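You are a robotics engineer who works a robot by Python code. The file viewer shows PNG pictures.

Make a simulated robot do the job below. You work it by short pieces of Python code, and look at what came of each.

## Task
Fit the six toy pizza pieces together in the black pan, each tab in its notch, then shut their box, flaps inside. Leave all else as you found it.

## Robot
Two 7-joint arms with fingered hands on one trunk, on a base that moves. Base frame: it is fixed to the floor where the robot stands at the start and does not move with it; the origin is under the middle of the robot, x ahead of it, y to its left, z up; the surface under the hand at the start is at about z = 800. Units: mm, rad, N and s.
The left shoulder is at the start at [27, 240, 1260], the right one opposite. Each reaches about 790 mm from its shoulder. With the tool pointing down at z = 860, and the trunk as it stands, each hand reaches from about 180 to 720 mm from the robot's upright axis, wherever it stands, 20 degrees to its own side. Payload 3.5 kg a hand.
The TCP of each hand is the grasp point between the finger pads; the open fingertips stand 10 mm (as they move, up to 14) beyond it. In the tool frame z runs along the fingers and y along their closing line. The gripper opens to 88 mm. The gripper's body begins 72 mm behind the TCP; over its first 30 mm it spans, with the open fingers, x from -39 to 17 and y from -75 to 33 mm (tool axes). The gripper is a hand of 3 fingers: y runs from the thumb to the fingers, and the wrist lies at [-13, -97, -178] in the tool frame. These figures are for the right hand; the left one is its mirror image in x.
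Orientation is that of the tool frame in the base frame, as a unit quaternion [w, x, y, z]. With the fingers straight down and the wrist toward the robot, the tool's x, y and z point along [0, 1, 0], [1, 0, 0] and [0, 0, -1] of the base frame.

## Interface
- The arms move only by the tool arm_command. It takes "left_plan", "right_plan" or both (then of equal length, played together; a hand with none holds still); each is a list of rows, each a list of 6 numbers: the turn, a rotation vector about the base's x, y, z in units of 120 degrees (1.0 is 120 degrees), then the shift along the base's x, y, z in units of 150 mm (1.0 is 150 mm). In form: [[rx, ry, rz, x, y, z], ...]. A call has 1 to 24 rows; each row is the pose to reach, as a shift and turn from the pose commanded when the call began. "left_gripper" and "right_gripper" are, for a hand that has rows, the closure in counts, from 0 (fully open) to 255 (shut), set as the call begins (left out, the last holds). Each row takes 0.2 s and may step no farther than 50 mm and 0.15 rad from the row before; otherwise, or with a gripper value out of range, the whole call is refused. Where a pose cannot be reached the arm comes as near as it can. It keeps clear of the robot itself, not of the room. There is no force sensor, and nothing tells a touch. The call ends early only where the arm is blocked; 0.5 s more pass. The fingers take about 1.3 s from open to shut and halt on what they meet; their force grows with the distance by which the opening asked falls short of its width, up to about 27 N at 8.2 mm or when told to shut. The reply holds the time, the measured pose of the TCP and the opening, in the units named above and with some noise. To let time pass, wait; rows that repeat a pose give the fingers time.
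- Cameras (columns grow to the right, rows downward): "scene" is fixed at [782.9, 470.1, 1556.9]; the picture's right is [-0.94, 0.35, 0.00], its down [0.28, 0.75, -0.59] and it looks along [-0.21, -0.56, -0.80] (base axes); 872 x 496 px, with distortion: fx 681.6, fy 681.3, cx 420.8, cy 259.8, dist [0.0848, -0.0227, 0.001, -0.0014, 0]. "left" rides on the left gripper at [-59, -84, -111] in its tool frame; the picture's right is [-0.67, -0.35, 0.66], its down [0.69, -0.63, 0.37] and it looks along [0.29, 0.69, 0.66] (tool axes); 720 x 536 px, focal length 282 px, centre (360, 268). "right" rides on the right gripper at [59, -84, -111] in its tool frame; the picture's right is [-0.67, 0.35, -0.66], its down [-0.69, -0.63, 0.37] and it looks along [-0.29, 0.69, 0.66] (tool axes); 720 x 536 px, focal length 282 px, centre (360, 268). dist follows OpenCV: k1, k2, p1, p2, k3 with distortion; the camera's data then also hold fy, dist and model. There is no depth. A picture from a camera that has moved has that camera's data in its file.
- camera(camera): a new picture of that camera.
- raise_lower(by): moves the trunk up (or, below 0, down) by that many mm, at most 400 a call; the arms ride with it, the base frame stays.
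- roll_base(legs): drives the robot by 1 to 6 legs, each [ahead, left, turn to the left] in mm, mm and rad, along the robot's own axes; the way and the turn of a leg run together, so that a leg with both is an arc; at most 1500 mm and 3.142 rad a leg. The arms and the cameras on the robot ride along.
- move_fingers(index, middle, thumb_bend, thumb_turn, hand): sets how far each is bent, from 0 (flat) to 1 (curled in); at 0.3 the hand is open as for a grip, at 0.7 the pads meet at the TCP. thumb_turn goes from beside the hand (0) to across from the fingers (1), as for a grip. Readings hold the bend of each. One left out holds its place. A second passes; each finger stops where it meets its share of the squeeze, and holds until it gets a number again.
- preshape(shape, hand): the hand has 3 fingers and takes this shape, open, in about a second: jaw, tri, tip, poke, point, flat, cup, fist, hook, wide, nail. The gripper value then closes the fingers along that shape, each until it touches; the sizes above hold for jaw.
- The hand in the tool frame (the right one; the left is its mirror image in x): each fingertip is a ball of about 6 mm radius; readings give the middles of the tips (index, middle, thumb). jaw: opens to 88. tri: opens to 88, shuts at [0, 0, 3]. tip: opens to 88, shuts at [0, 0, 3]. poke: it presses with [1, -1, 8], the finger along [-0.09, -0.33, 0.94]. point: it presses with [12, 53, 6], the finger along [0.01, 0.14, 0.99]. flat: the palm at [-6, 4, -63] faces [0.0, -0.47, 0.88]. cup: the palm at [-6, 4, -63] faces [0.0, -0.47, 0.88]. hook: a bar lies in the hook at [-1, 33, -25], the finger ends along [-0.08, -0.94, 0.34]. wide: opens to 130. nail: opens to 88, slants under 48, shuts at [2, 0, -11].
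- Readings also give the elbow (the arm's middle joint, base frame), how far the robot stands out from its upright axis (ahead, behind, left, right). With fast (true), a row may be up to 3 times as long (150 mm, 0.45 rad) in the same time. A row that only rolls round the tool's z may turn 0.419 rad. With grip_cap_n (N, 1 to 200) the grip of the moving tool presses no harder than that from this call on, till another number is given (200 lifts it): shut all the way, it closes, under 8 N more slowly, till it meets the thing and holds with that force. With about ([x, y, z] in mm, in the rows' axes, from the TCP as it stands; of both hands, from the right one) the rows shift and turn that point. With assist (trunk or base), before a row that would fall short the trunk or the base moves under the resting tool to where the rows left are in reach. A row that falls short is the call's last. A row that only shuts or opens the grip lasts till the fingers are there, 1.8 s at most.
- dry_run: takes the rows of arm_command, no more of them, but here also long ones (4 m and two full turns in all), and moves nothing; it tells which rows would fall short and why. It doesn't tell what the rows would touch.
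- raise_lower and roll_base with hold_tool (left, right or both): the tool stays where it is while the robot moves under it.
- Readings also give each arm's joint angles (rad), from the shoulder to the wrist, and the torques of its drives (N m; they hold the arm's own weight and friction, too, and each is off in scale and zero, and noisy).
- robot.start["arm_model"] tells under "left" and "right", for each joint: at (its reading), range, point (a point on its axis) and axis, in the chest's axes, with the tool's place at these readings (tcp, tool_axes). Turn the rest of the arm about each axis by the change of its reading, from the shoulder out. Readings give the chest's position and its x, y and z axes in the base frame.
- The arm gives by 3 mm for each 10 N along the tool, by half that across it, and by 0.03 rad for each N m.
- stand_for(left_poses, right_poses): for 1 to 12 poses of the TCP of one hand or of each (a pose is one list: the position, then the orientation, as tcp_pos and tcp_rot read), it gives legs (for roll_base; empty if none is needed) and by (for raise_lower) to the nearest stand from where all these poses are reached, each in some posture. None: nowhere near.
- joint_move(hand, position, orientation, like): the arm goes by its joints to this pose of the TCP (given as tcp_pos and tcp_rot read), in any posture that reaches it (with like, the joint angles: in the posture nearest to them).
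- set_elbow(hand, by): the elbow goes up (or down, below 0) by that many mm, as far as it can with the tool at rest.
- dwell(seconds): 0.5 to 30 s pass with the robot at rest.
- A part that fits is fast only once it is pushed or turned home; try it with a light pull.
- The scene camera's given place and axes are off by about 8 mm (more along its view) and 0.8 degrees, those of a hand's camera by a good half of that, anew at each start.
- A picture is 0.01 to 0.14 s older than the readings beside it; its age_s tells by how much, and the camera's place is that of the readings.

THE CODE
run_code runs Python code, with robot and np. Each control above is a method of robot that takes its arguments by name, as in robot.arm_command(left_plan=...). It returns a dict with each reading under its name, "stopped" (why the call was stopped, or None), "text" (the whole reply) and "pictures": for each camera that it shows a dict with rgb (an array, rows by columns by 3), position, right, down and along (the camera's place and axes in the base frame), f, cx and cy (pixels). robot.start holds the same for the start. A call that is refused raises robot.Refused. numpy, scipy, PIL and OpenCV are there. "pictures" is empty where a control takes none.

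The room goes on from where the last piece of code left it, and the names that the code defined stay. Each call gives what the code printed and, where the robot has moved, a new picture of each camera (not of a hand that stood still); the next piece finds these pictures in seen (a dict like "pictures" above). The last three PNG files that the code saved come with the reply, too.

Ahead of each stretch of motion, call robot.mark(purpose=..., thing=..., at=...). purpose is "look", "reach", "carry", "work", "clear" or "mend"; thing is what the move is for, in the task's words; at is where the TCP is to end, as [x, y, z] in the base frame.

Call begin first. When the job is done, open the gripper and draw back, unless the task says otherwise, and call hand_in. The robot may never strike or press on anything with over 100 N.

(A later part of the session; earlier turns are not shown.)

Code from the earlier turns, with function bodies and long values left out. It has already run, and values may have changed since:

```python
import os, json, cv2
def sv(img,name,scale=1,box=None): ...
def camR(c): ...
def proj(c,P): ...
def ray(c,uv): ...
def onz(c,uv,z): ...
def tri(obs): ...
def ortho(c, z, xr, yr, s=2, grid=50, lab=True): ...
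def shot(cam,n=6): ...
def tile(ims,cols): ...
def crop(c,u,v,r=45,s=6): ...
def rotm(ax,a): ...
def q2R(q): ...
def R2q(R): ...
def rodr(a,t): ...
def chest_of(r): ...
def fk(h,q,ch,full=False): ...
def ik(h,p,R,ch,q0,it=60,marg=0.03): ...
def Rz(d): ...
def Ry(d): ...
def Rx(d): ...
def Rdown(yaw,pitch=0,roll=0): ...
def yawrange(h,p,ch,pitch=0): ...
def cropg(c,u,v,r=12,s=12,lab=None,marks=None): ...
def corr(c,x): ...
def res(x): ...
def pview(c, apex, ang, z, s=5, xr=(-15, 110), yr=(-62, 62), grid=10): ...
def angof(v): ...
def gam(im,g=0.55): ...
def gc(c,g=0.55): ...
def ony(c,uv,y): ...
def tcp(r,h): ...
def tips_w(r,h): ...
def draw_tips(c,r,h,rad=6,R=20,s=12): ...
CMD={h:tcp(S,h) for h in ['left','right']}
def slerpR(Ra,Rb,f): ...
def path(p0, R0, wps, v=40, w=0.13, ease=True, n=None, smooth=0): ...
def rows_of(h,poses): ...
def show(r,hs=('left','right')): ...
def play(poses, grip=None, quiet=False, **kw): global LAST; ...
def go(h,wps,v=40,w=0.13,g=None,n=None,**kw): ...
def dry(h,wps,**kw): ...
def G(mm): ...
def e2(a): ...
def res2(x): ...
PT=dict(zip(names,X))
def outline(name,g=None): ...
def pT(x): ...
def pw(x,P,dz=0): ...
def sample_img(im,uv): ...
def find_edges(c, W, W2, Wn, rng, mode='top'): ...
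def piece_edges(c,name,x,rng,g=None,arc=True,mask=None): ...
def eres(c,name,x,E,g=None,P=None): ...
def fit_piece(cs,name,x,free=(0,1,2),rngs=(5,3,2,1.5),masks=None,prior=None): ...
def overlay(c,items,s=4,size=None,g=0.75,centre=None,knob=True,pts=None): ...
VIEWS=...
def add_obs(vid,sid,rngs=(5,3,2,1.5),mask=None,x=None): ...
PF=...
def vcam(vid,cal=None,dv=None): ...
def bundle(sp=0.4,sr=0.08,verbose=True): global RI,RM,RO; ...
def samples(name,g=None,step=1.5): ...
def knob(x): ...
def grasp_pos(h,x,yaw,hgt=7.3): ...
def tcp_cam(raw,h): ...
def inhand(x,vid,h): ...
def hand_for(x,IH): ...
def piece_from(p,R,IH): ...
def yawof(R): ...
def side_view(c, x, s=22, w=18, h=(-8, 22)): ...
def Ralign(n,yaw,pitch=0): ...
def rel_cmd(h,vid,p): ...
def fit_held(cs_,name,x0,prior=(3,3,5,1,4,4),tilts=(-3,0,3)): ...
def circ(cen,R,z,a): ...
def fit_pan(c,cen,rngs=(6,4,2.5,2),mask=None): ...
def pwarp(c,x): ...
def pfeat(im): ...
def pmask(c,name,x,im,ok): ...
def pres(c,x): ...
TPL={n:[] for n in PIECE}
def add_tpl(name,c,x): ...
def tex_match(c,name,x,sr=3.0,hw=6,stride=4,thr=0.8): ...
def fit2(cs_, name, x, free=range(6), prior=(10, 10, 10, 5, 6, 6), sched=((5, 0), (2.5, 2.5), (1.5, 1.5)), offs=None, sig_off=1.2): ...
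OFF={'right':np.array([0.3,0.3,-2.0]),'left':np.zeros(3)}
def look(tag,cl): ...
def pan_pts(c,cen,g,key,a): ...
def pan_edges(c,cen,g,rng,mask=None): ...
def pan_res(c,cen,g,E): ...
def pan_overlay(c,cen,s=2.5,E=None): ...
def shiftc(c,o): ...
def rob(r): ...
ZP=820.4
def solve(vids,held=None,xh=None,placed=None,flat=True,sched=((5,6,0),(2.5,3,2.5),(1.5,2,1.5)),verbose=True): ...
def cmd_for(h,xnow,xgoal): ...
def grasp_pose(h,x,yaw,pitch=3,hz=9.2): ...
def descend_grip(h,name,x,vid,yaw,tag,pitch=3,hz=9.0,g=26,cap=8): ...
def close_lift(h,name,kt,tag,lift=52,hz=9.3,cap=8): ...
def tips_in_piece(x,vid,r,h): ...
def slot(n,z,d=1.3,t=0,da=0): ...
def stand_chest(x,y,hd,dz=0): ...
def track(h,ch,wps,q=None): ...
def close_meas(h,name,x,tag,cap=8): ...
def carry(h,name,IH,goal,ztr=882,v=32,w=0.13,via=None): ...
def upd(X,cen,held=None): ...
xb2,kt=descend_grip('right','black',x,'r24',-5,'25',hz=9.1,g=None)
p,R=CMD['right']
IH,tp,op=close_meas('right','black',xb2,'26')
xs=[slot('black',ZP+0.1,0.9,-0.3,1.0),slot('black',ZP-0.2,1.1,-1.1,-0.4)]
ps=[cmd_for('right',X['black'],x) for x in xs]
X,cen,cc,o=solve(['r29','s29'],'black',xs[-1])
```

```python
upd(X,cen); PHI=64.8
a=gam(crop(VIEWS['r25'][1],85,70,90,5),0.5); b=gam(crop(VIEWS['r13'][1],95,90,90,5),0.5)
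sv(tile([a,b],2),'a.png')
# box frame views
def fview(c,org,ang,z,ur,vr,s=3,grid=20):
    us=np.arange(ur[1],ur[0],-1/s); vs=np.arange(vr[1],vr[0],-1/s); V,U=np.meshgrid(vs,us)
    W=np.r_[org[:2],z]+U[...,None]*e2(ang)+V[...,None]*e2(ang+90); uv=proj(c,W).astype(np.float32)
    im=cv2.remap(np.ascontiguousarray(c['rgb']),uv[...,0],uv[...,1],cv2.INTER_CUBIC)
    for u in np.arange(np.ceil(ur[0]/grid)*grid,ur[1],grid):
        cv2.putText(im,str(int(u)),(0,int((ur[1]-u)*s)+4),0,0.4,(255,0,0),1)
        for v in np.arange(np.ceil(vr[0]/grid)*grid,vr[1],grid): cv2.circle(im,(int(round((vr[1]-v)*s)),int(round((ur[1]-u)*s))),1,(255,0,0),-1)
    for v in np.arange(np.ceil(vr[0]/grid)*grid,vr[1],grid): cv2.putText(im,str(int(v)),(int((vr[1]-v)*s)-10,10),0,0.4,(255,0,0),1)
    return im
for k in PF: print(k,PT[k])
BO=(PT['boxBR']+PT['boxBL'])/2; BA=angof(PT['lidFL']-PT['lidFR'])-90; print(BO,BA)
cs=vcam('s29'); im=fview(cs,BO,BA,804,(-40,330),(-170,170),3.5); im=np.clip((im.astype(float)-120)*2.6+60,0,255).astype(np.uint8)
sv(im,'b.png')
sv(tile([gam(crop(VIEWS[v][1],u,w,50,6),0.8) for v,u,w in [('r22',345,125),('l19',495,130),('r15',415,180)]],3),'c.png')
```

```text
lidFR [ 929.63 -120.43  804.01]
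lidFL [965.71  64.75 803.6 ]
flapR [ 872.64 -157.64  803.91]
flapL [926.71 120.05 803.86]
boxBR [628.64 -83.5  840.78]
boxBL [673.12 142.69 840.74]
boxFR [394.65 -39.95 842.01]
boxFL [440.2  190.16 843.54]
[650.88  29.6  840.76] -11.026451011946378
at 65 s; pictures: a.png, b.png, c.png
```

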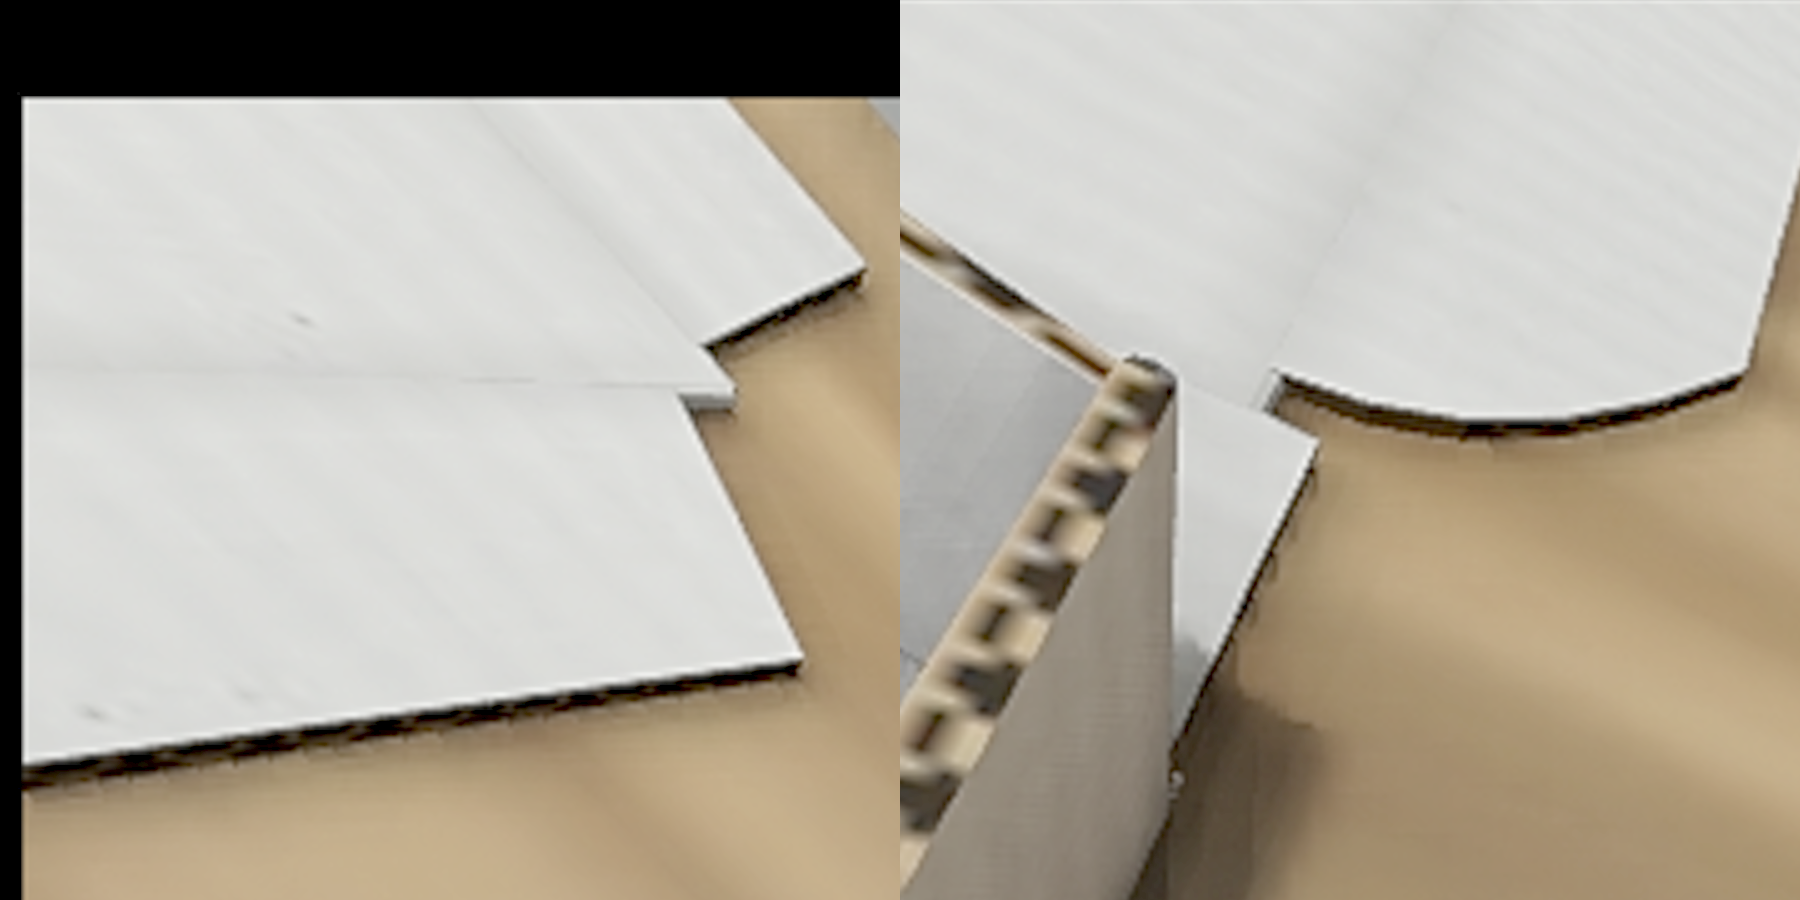

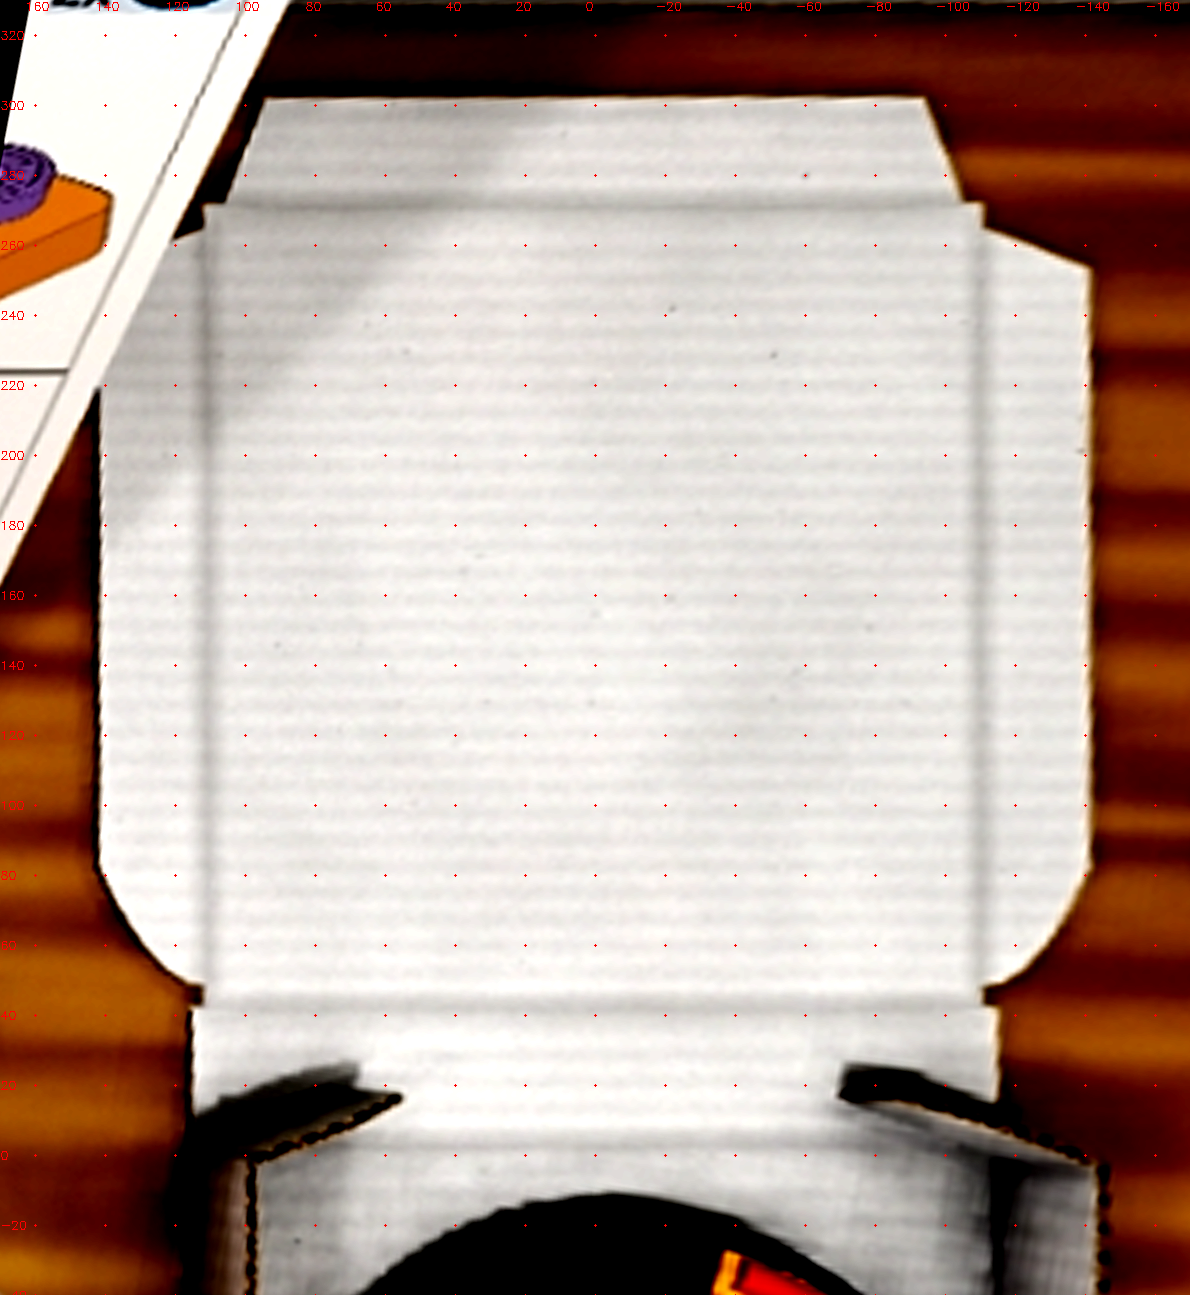

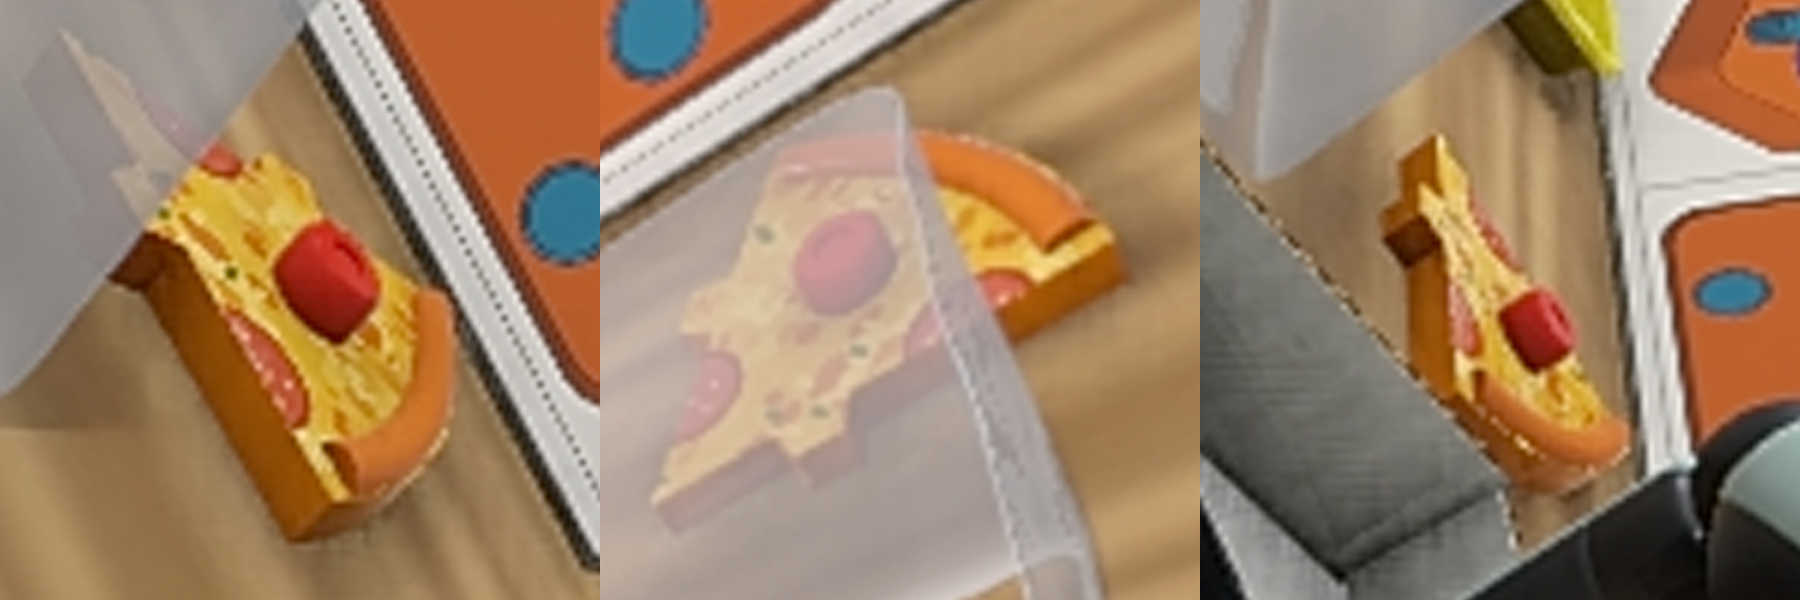

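```python
l19=vcam('l19'); s0=vcam('s0'); l0=vcam('l0'); r22=vcam('r22'); r27=vcam('r27')
ap=onz(l19,(495+(652-600-300)/6,130+(500-300)/6),813); cw=onz(l19,(495+(1113-900)/6,130+(236-300)/6),813); print('red',ap,cw,angof(cw-ap)+30,np.linalg.norm(cw-ap))
ap2=onz(r22,(345+(64-300)/6,125+(33-300)/6),813); print(ap2)
xr=np.r_[ap[:2],angof(cw-ap)+30,813]
for nm,obs in [('tub top FR',[(l19,(494,95)),(s0,(456,443))]),('tub top NR',[(l19,(564,292)),(s0,(608,420))]),('tub top NL',[(l19,(397,281)),(r27,(226,38))]),('tub top FL',[(l19,(394,152)),(r27,(226,38))])]: print(nm,tri(obs))
sv(tile([gam(crop(l19,480,200,130,3),1.3),gam(crop(r27,340,100,130,3),1.3),gam(crop(s0,545,430,130,3),1.3)],3)[:, :2340],'a.png')
print(proj(l0,[[500,250,900],[670,220,900]]))
sv(gam(crop(l0,340,290,80,6),1.4),'b.png')
```

```text
red [726.3  303.46 813.  ] [715.67 210.48 813.  ] -66.52481743270297 93.58350086886716
[720.95 301.45 813.  ]
tub top FR (array([662.53, 239.47, 911.04]), [array([-0.2,  0.3]), array([-0.1, -0.2])])
tub top NR (array([494.94, 263.14, 873.05]), [array([ 5.2, -4.5]), array([3.1, 3.1])])
tub top NL (array([604.04, 452.5 , 759.78]), [array([ 3.9, 16.9]), array([23.1,  4. ])])
tub top FL (array([526.97, 292.64, 921.41]), [array([90.2, 89. ]), array([112.3, -97.1])])
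[[348.54 331.56]
 [321.54 217.61]]
at 65 s; pictures: b.png
```

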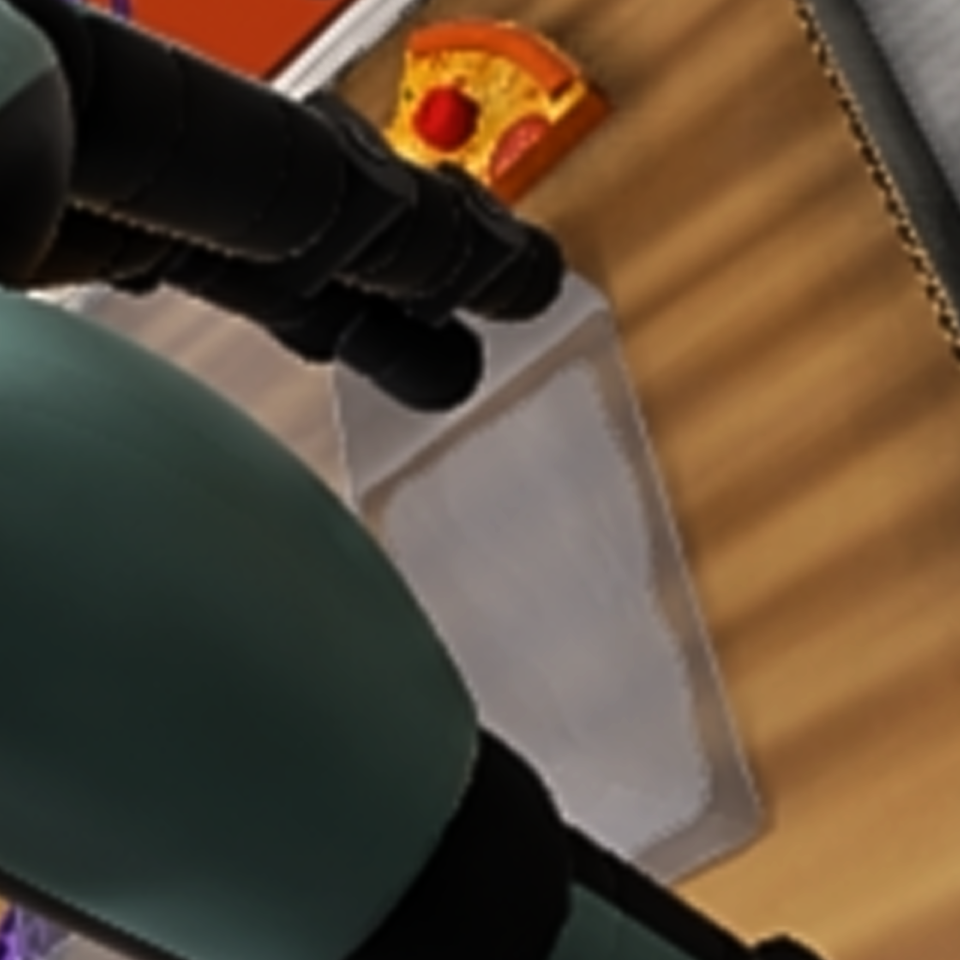

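```python
for nm,c,uv in [('FL',l19,(394,152)),('NL',l19,(397,281)),('NR',s0,(608,420)),('NR2',l19,(455,313))]: print(nm,onz(c,uv,911))
# trunk top plate: front edge seen at the start and now
def torobot(c,x,y,hd):
    d=dict(c); Rr=Rz(-hd); d['position']=Rr@(c['position']-[x,y,0]); d['right'],d['down'],d['along']=camR(c)@Rr.T; return d
ca=torobot(s0,0.7,2.4,0); cb=torobot(vcam('s29'),129.7,32.1,20.05)
for z in (820,860,900,940,980):
    print(z,[onz(ca,uv,z)[:2] for uv in [(721,45),(735,70),(778,112)]],[onz(cb,uv,z)[:2] for uv in [(644,97),(660,128),(760,196)]])
print([onz(torobot(vcam('r20'),129.7,32.1,20.05),uv,250) for uv in [(98,385),(50,300),(38,378),(15,290)]])
xr=np.array([724,302.5,-65.5,813]); xy=np.array([590,722,-38,815.])
chB=stand_chest(165,124,-11)
for o_ in track('left',chB,[grasp_pose('left',xr,55),grasp_pose('left',slot('red',ZP),-55),(np.array([560,400,960.]),Rdown(-20)),grasp_pose('left',xy,-10),grasp_pose('left',slot('yellow',ZP),33)]): print(o_)
for o_ in track('right',chB,[(np.array([470,-100,930.]),Rdown(35))]): print(o_)
```

```text
FL [687.84 340.75 911.  ]
NL [536.09 369.75 911.  ]
NR [511.71 270.35 911.  ]
NR2 [491.25 330.14 911.  ]
820 [array([ -36.46, -285.84]), array([ -19.75, -222.58]), array([ -20.36, -114.14])] [array([ -67.19, -241.53]), array([ -29.45, -180.19]), array([-21.94,  -2.36])]
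860 [array([   7.34, -245.51]), array([  23.15, -185.66]), array([ 22.58, -83.07])] [array([ -22.81, -218.56]), array([  12.89, -160.53]), array([20.  ,  7.71])]
900 [array([  51.14, -205.18]), array([  66.05, -148.74]), array([ 65.51, -52.  ])] [array([  21.57, -195.59]), array([  55.23, -140.87]), array([61.94, 17.78])]
940 [array([  94.95, -164.85]), array([ 108.95, -111.82]), array([108.44, -20.93])] [array([  65.94, -172.62]), array([  97.58, -121.21]), array([103.87,  27.85])]
980 [array([ 138.75, -124.52]), array([151.85, -74.9 ]), array([151.37,  10.14])] [array([ 110.32, -149.65]), array([ 139.92, -101.55]), array([145.81,  37.92])]
[array([ 193.6 , -179.57,  250.  ]), array([216.33, -14.13, 250.  ]), array([ 147.45, -121.44,  250.  ]), array([191.56,  21.76, 250.  ])]
(np.float64(0.0), array([ 0.64, -0.09,  0.06,  0.99, -0.23, -1.69,  1.9 ]), array([ 413.,  273., 1025.]))
(np.float64(0.001), array([ 0.19,  0.27, -0.87,  1.91,  0.49, -1.3 ,  0.6 ]), array([307., 398., 969.]))
(np.float64(0.0), array([-0.24,  1.  ,  0.06,  2.32,  1.16, -1.37,  0.78]), array([ 243.,  612., 1099.]))
(np.float64(0.0), array([-0.05,  0.92,  0.2 ,  1.04,  1.7 , -0.9 , -0.57]), array([ 288.,  593., 1081.]))
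(np.float64(0.0), array([ 0.34, -0.37, -0.42,  1.27, -0.3 , -1.83,  1.92]), array([ 303.,  213., 1001.]))
(np.float64(0.001), array([ 0.01,  0.22, -0.12,  2.26,  1.21, -1.96,  0.23]), array([ 149., -183.,  965.]))
at 65 s; pictures: none, as the robot has not moved
```

```python
pn,R=CMD['right']
robot.mark(purpose='clear',thing='pizza piece with the black knob',at=[518.0,-5.0,930.0])
play({'right':[(pn,R)]},{'right':G(22)},quiet=True)
ps=[(pn+[0,0,8],R),(pn+[0,-1,27],R)]+path(pn+[0,-1,27],R,[(pn+[3,-15,58],slerpR(R,Rdown(62),0.15)),(np.array([522,-10,930.]),Rdown(62))],v=44,w=0.135)
print(dry('right',[ps[3],ps[-1]]))
r=play({'right':ps},{'right':G(30)})
robot.mark(purpose='reach',thing='pizza piece with the red knob',at=[748.0,249.0,822.0])
x_,y_,h_=r['robot x, y, heading']; th=np.radians(-11)-h_; d=Rz(-np.degrees(h_+th/2))@np.array([157-x_,126-y_,0])/np.sinc(th/2/np.pi); print(d,th)
r=robot.roll_base(legs=[[float(d[0]),float(d[1]),float(th)]]); LAST=r; print(r['text'])
for h in ('left','right'): CMD[h]=tcp(r,h)
```

```text
every row is in reach
right fingertips at the last pose, as now bent (base frame): [[525.0, 7.0, 928.0], [537.0, 0.0, 929.0], [512.0, -28.0, 929.0]]
t 68.2 stopped None
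right [521.5 -12.  932. ] err [-0.5 -2.   2. ] [-0.11  0.03 -0.13] open 25.2 tips [[5.2, 20.8, 3.4], [-8.2, 20.9, 2.2], [-0.3, -20.6, 3.1]] q [0.234, 0.909, -0.534, 2.279, 1.138, -1.36, 0.613] tq [6.68, 8.27, 2.65, 2.78, -0.01, 0.16, 0.1] elbow [387.0, -369.7, 1072.2]
[35.15 92.57  0.  ] -0.5419862177193762
t: 70.2
left_tcp_pos: [617.1, 222.6, 984.3]
left_tcp_rot: [-0.001, 0.771, 0.637, 0.0]
left_opening: 87.9
left_shape: jaw
left_bend: [0.3, 0.3, 0.3, 0.97]
left_fingertips: [[-5.3, 48.8, 2.3], [8.4, 50.1, 2.6], [-0.5, -49.9, 0.7]]
left_joint angles: [0.278, -0.077, -0.033, 2.175, 0.642, -2.19, 0.817]
left_joint torques: [5.32, 0.2, 0.57, 3.23, -0.18, 0.21, 0.03]
left_elbow: [318.9, 312.4, 972.0]
right_tcp_pos: [469.7, -112.8, 933.4]
right_tcp_rot: [0.001, 0.494, 0.87, 0.0]
right_opening: 25.2
right_shape: jaw
right_bend: [0.56, 0.56, 0.58, 1.0]
right_fingertips: [[5.2, 20.8, 3.4], [-8.2, 20.9, 2.2], [-0.3, -20.6, 3.1]]
right_joint angles: [0.234, 0.908, -0.534, 2.278, 1.136, -1.36, 0.614]
right_joint torques: [6.86, 7.4, 2.69, 2.91, 0.06, 0.25, 0.07]
right_elbow: [170.1, -348.1, 1070.3]
trunk travel left (down, up): [-334.0, 121.0]
robot x, y, heading: [157.9, 127.2, -0.192]
stands out: [496.0, 263.0, 300.0, 541.0]
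chest position: [141.7, 129.2, 1259.1]
chest axes: [[0.9809, -0.1903, -0.0414], [0.1905, 0.9817, 0.0016], [0.0403, -0.0095, 0.9991]]
at 70 s; pictures: scene, right, left
```

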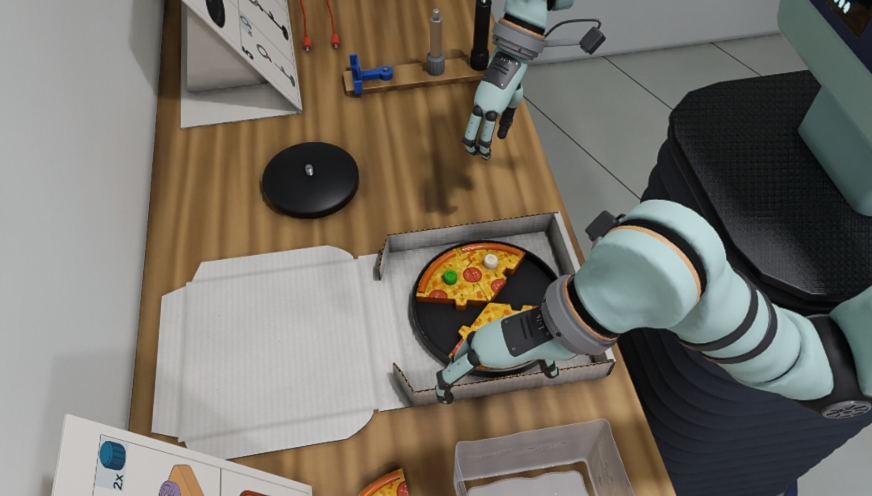

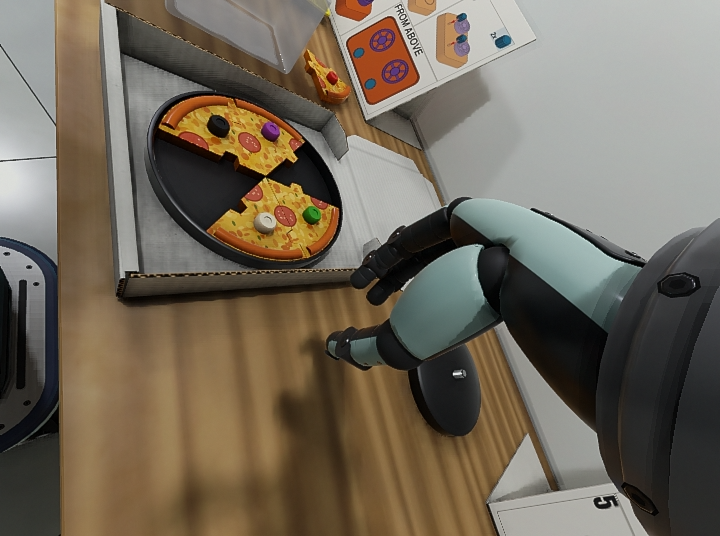

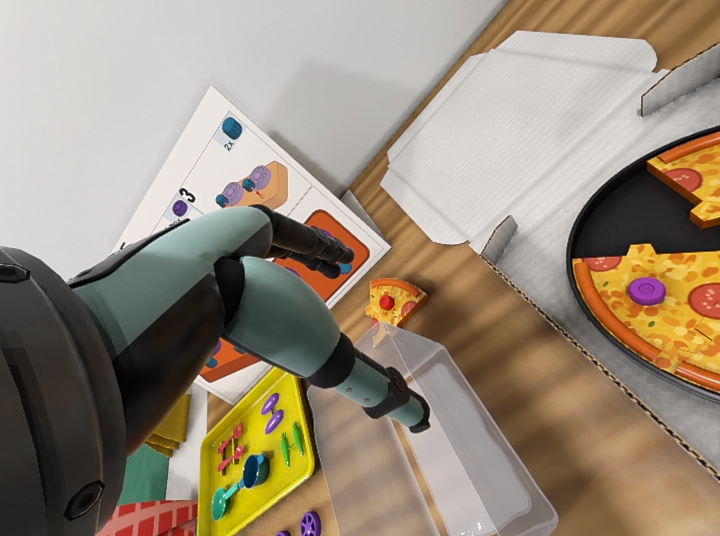

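```python
cr,cl,cs=look('30',['right','left','scene'])
X,cen,cc,o=solve(['r30','l30','s30']); upd(X,cen)
x,i=fit_piece([cc[1],cc[0]],'red',xr,rngs=(5,3,2,1.5)); print(x,i); xr=x
CMD['left']=(CMD['left'][0],Rdown(yawof(CMD['left'][1])))
pg,Rg=grasp_pose('left',xr,55); print(pg)
p,R=CMD['left']
wps=[(pg+[-12,-8,125],slerpR(R,Rg,0.9)),(pg+[0,0,85],Rg),(pg+[0,0,44],Rg)]
t=dry('left',wps+[(pg+[0,0,-3],Rg)]); print(t)
robot.mark(purpose='reach',thing='pizza piece with the red knob',at=list(map(float,pg)))
if 'every row' in t:
    r=go('left',wps,g=G(28),v=36,w=0.135); R31=r
    cl,cs=look('31',['left','scene'])
    x,i=fit_piece([cl],'red',xr,free=(0,1,2,3),rngs=(8,5,3,2,1.5),prior=(10,10,10,1.5)); print(x,i)
    sv(overlay(cl,[('red',x)],700),'a.png'); sv(tile(draw_tips(cl,r,'left',5.2),3),'b.png')
```

```text
pan [537.31  50.15] offs {'r30': array([-0.69,  0.99, -0.45,  0.01, -0.24, -0.23]), 'l30': array([-1.49,  0.73, -0.43,  0.06,  0.17,  0.17])}
white [536.07  48.92 244.77 820.29  -0.06  -0.02] radial 1.64 tang -0.59 phi 64.77 tex [81, 0, 65]
green [536.73  48.49 304.82 820.35  -0.04   0.05] radial 1.03 tang -1.43 phi 64.82 tex [119, 25, 121]
purple [537.74  51.37  64.39 820.32  -0.06   0.05] radial 1.28 tang 0.13 phi 64.39 tex [117, 127, 14]
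black [537.58  51.07 124.29 820.36   0.01  -0.09] radial 0.60 tang -0.74 phi 64.29 tex [70, 0, 10]
[722.27 304.43 -65.94 813.  ] {'n': 105, 'inl': 100, 'med': 0.13, 'sd': array([0.22, 0.22, 0.25])}
[748.04 249.68 822.22]
every row is in reach
left fingertips at the last pose, as now bent (base frame): [[779.0, 288.0, 821.0], [769.0, 297.0, 820.0], [719.0, 210.0, 817.0]]
t 73.6 stopped None
left [747.2 251.2 868.1] err [-0.84  1.52  1.88] [ 0.18  0.17 -0.16] open 27.3 tips [[-4.7, 20.4, 3.0], [9.1, 19.9, 3.2], [-0.3, -20.6, 3.1]] q [0.656, 0.068, -0.187, 1.168, 0.178, -2.004, 2.07] tq [8.49, 1.57, 2.52, 4.24, -0.67, -0.21, 0.03] elbow [425.4, 310.8, 1024.5]
[723.81 305.37 -65.83 814.07] {'n': 34, 'inl': 32, 'med': 0.12, 'sd': array([0.32, 0.85, 0.37, 0.64])}
at 74 s; pictures: scene, left, a.png, b.png
```

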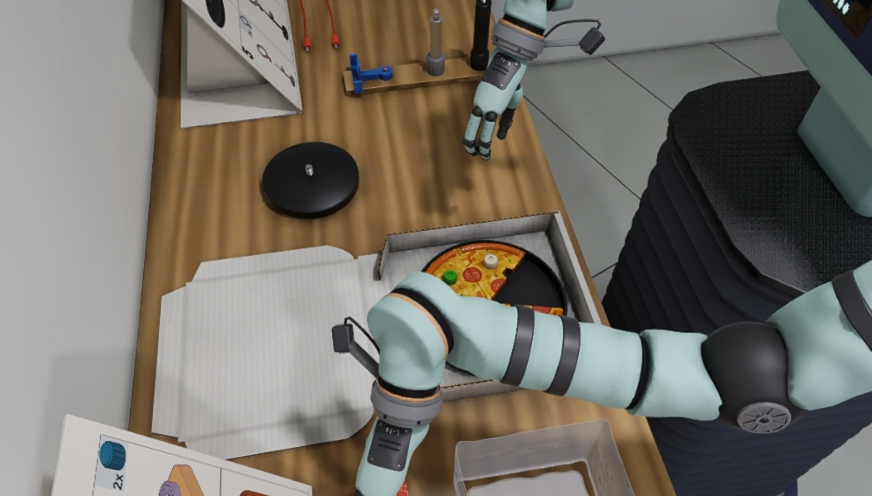

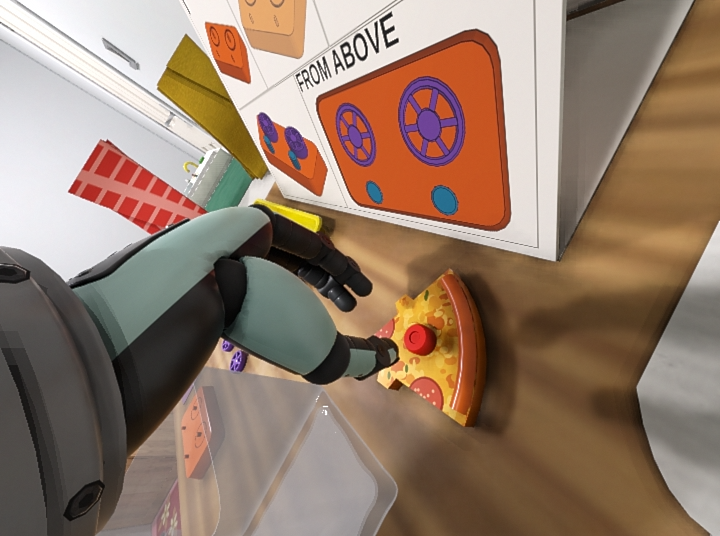

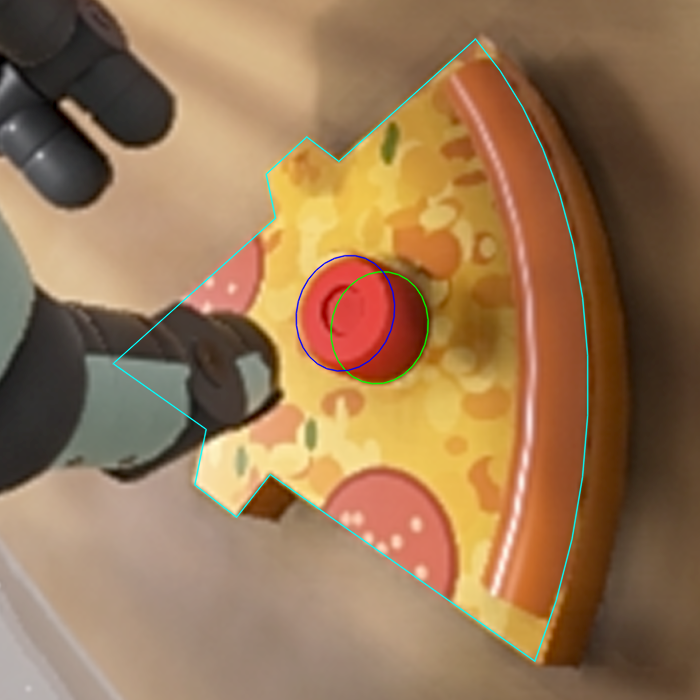

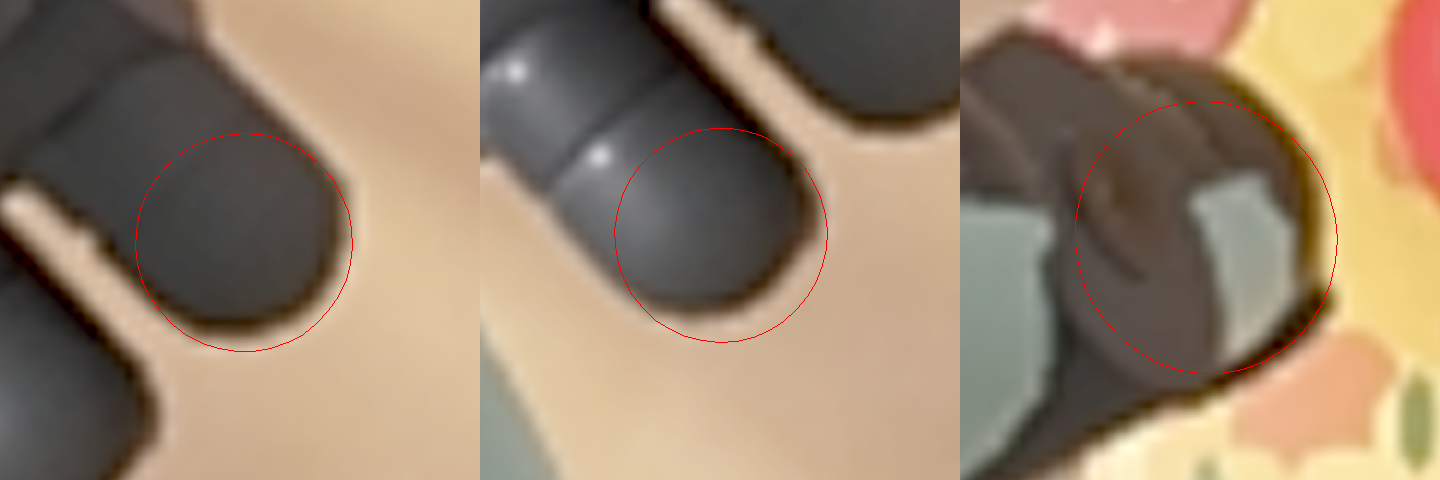

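```python
def piece_edges(c,name,x,rng,g=None,arc=True,mask=None):
    P,N,K=samples(name,g); T=np.c_[-N[:,1],N[:,0]]
    e,n,b,ins,outs,ok=find_edges(c,pw(x,P),pw(x,P+0.3*T),pw(x,P+0.3*N),rng)
    isarc=(K>=5)&(K<17)
    yel=(ins[:,1]>0.55*ins[:,0])&(ins[:,2]<0.70*ins[:,1])&(ins[:,0]>50)
    ok&=(b>5)&yel&~isarc&(np.linalg.norm(P,axis=1)<np.where(np.abs(P[:,1])>30,91,81))
    return dict(i=np.where(ok)[0],e=e[ok],n=n[ok])
x,i=fit_piece([cl],'red',x,free=(0,1,2,3),rngs=(3,2,1.5),prior=(10,10,10,1.0)); print(x,i)
add_tpl('red',cl,x)
c_=cc[1]; x1,i=fit_piece([c_],'red',xr,rngs=(3,2,1.5)); add_tpl('red',c_,x1)
sv(tile([(gam(T['im'].clip(0,255),0.9)*(0.35+0.65*T['m'][...,None])).astype(np.uint8)[::-1] for T in TPL['red']],4),'b.png')
xr2,kt=descend_grip('left','red',x,'l31',55,'32',hz=9.4,g=None)
```

```text
[724.   305.81 -66.06 813.76] {'n': 55, 'inl': 53, 'med': 0.1, 'sd': array([0.1 , 0.27, 0.08, 0.3 ])}
grasp [749.66 250.99 823.19] cmd [751.05 249.08 821.67]
t 74.7 stopped None
left [748.8 250.7 824.1] err [-2.25  1.62  2.43] [ 0.29  0.14 -0.16] open 27.3 tips [[-4.7, 20.4, 3.0], [9.1, 19.9, 3.2], [-0.3, -20.6, 3.1]] q [0.675, 0.079, -0.244, 0.986, 0.133, -1.827, 2.096] tq [7.63, 2.95, 2.27, 3.9, -0.44, -0.18, 0.0] elbow [427.6, 310.6, 1032.5]
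[725.15 306.53 -66.26 812.99] {'tex': [3], 'edge': [24], 'inl': 0.93, 'sd': array([0.55, 0.86, 0.4 , 0.52]), 'off': array([], shape=(0, 3), dtype=float64)} knob in tool [ 1.83  0.29 11.09]
at 75 s; pictures: scene, left, b.png, a.png
```

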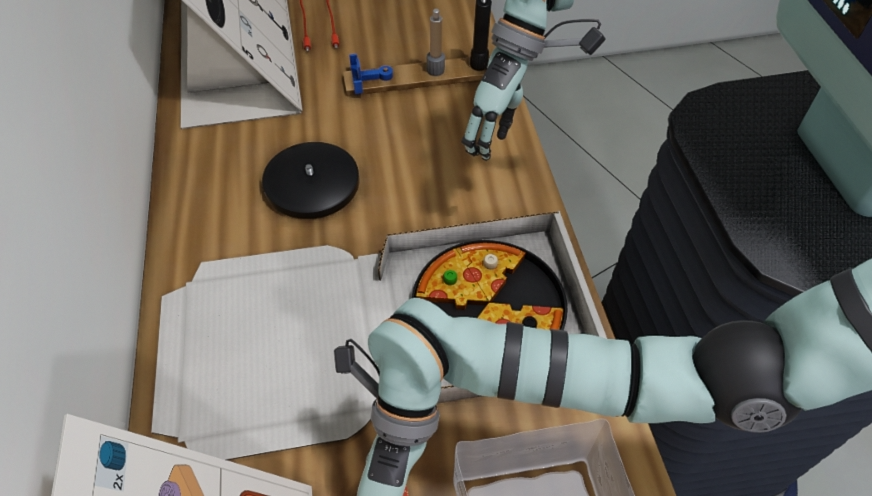

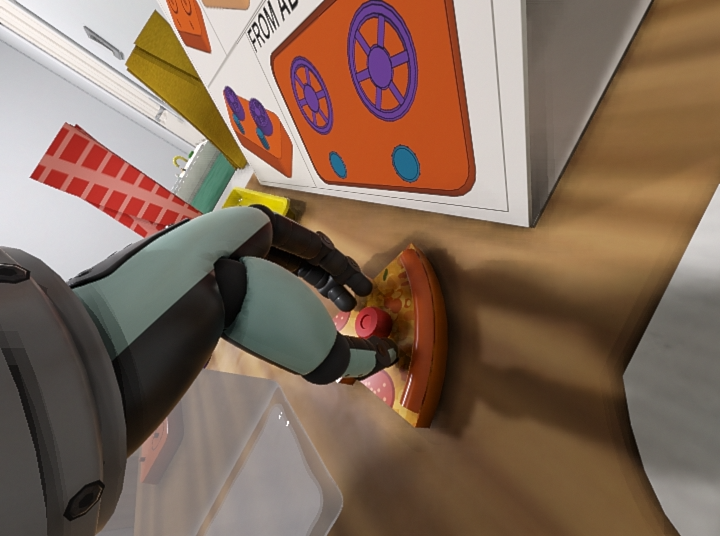

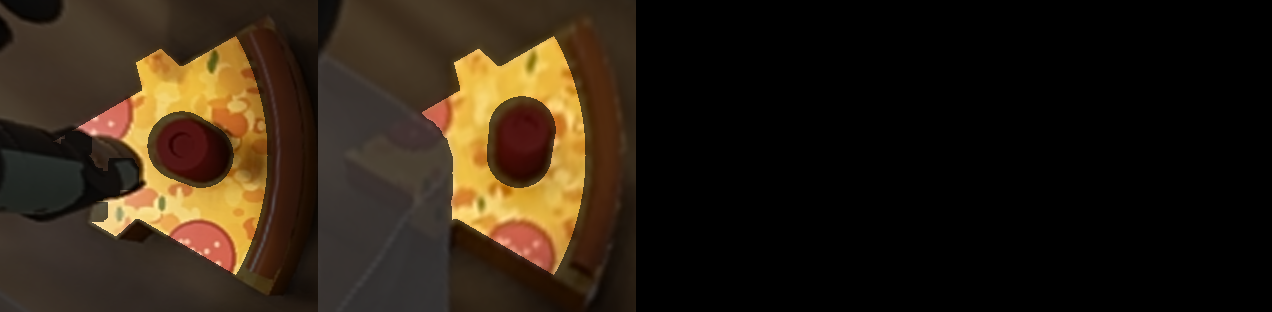

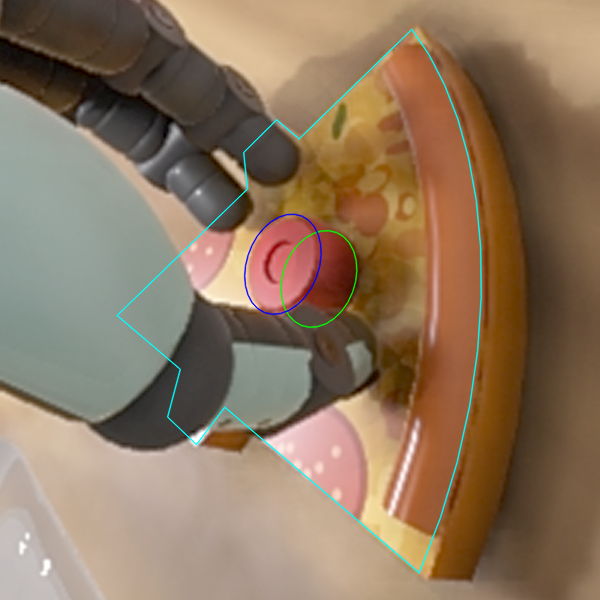

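```python
p,R=CMD['left']; play({'left':[(p+R@[0,0.6,1.7],R)]})
IH,tp,op=close_meas('left','red',xr2,'33')
c=vcam('l33'); x=piece_from(*tcp_cam(VIEWS['l33'][1],'left'),IH)
sv(tile([overlay(c,[('red',x)],700,g=0.7),cv2.resize(cropg(gc(c,0.6),368,320,40,8),(700,700))],2),'a.png')
```

```text
t 75.1 stopped None
left [748.9 251.1 823.8] err [-2.55  1.45  3.8 ] [ 0.18  0.17 -0.05] open 28.3 tips [[-4.7, 20.4, 3.0], [9.1, 19.9, 3.2], [-0.3, -20.6, 3.1]] q [0.677, 0.08, -0.244, 0.984, 0.133, -1.822, 2.094] tq [7.62, 3.02, 2.36, 3.37, -0.28, -0.08, -0.04] elbow [429.3, 312.7, 1030.7]
t 76.2 stopped None
left [749.1 251.1 823.7] err [-2.35  1.45  3.7 ] [ 0.18  0.17 -0.05] open 12.9 tips [[-5.3, 13.8, 2.8], [9.9, 14.1, 4.0], [0.2, -12.4, 2.3]] q [0.677, 0.08, -0.244, 0.983, 0.133, -1.822, 2.094] tq [7.7, 2.58, 1.65, 3.18, -0.27, -0.06, 0.04] elbow [429.3, 312.7, 1030.7]
[724.83 308.5  -63.94 813.71  -0.22   0.14] {'tex': [11], 'edge': [22], 'inl': 0.98, 'sd': array([0.62, 0.95, 0.54, 0.71, 0.57, 0.74]), 'off': array([], shape=(0, 3), dtype=float64)} tips [[  1.75  11.98   7.9 ]
 [-11.75   4.99   6.67]
 [  9.54 -13.61   6.89]]
at 76 s; pictures: scene, left, a.png
```

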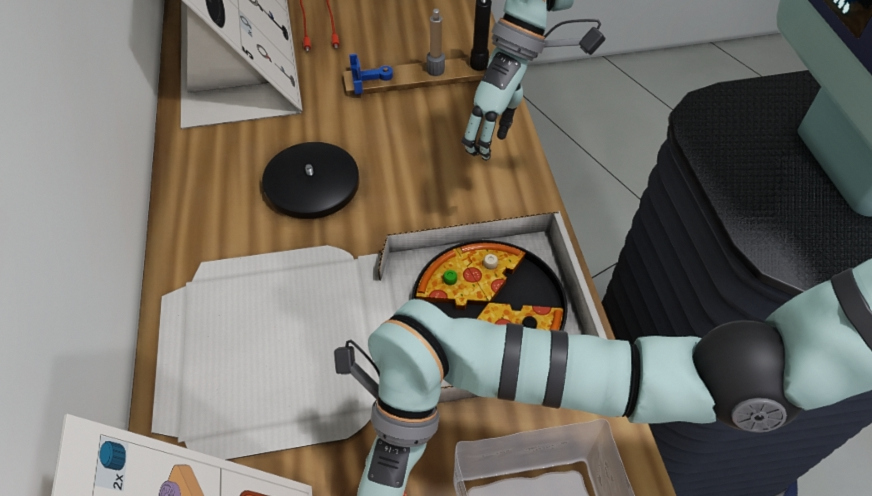

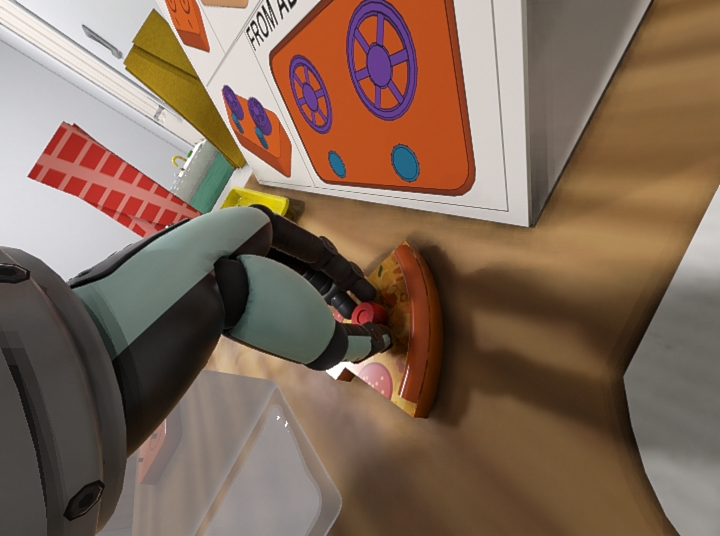

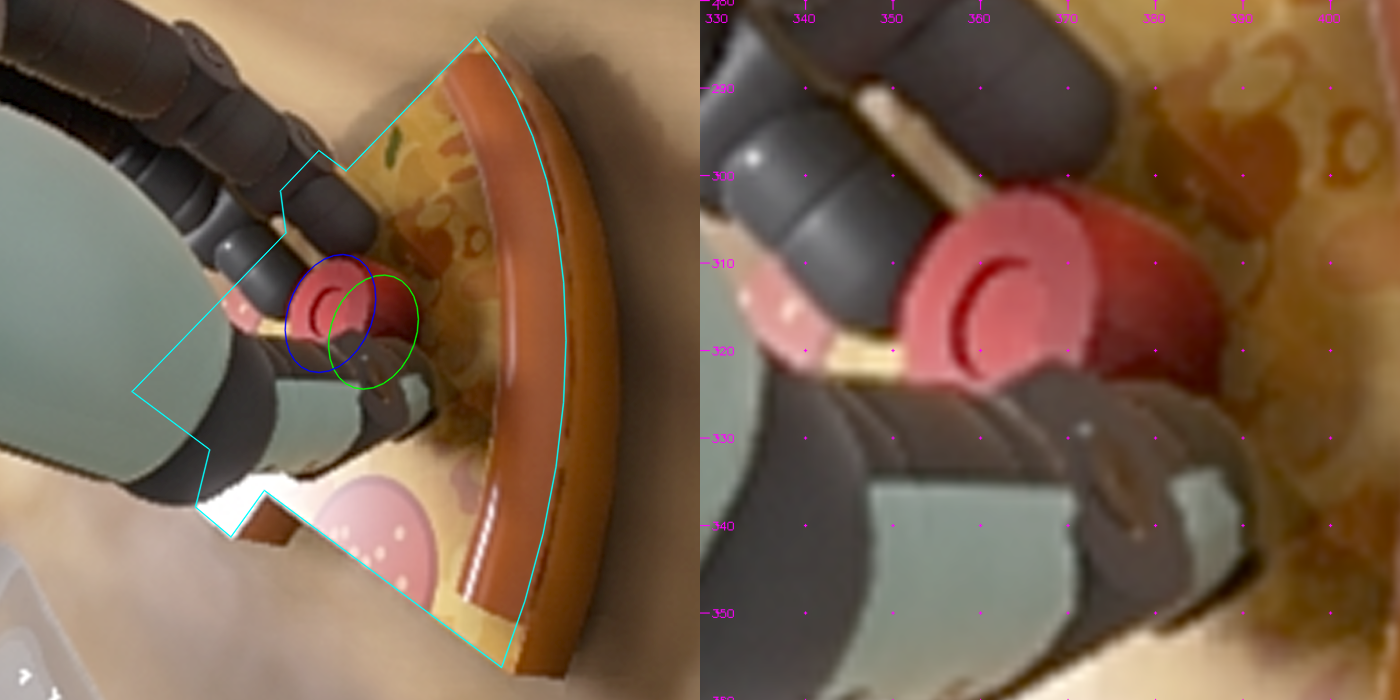

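```python
OFF['left']=np.array([1.5,-1.0,-2.0]); PHI=64.55
def via(R,Rt): return [(np.array([738,190,884.]),slerpR(R,Rt,0.14)),(np.array([690,120,886.]),slerpR(R,Rt,0.36))]
goal=slot('red',ZP+20,0.6)
pt_,Rt_=hand_for(goal,IH); pt_=pt_+OFF['left']; p,R=CMD['left']; print(pt_,yawof(Rt_))
up=[(p+[0,0,6],R),(p+[0,-1,19],R),(p+[-1,-8,38],R)]
wps=via(R,Rt_)+[(np.r_[pt_[:2]+[20,7],884],slerpR(R,Rt_,0.95)),(np.r_[pt_[:2]+[3,1],868],Rt_),(pt_,Rt_)]
t=dry('left',[up[-1]]+wps+[(pt_-[0,0,21],Rt_)]); print(t)
if 'every row' in t:
    robot.mark(purpose='carry',thing='pizza piece with the red knob',at=[float(pt_[0]),float(pt_[1]),830.0])
    r=play({'left':up+path(*up[-1],wps,36,0.135)})
    look('34',['left','right','scene']); x0=piece_from(*tcp_cam(VIEWS['l34'][1],'left'),IH); print(x0)
    X,cen,cc,o=solve(['l34','r34','s34'],'red',x0,sched=((7,6,0),(4,4,3),(2.5,3,2.5),(1.5,2,1.5)))
    sv(tile([overlay(c,[(n,X[n]) for n in X],600,g=0.7,centre=proj(c,np.r_[cen[0]-25,cen[1],825]),size=sz) for c,sz in zip(cc,(170,110,85))],3),'a.png')
```

```text
[475.48  46.91 848.29] -56.655577116721375
every row is in reach
left fingertips at the last pose, as now bent (base frame): [[478.0, 33.0, 826.0], [491.0, 42.0, 825.0], [468.0, 59.0, 825.0]]
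t 80.5 stopped None
left [474.3  48.  849.6] err [-1.18  1.09  1.31] [0.36 0.29 0.01] open 13.3 tips [[-4.8, 10.9, 3.3], [10.5, 13.1, 2.8], [-0.4, -13.3, 1.9]] q [0.466, 0.463, -1.1, 1.981, 0.588, -1.292, 0.932] tq [4.8, 1.67, 4.88, 3.74, -0.34, 0.04, 0.04] elbow [386.2, 428.0, 1007.7]
[ 536.75   50.82 -175.32  840.4    -0.17   -0.19]
pan [537.22  50.19] offs {'l34': array([-0.74,  1.12, -1.3 , -0.18, -0.04,  0.19]), 'r34': array([-0.26,  0.74, -1.82,  0.11, -0.07, -0.19])}
white [536.    48.9  244.82 820.38  -0.09   0.05] radial 1.68 tang -0.55 phi 64.82 tex [3, 51, 43]
green [536.67  48.47 304.96 820.41  -0.01   0.03] radial 1.10 tang -1.43 phi 64.96 tex [0, 120, 121]
purple [537.77  51.38  64.43 820.31  -0.11  -0.05] radial 1.31 tang 0.02 phi 64.43 tex [103, 28, 130]
black [537.61  51.11 124.16 820.18   0.04  -0.08] radial 0.54 tang -0.85 phi 64.16 tex [31, 3, 80]
red [ 535.68   56.05 -172.73  840.24    0.18   -0.31] radial 0.78 tang -6.01 phi 67.27 tex [23, 9, 35]
at 80 s; pictures: scene, left, a.png
```

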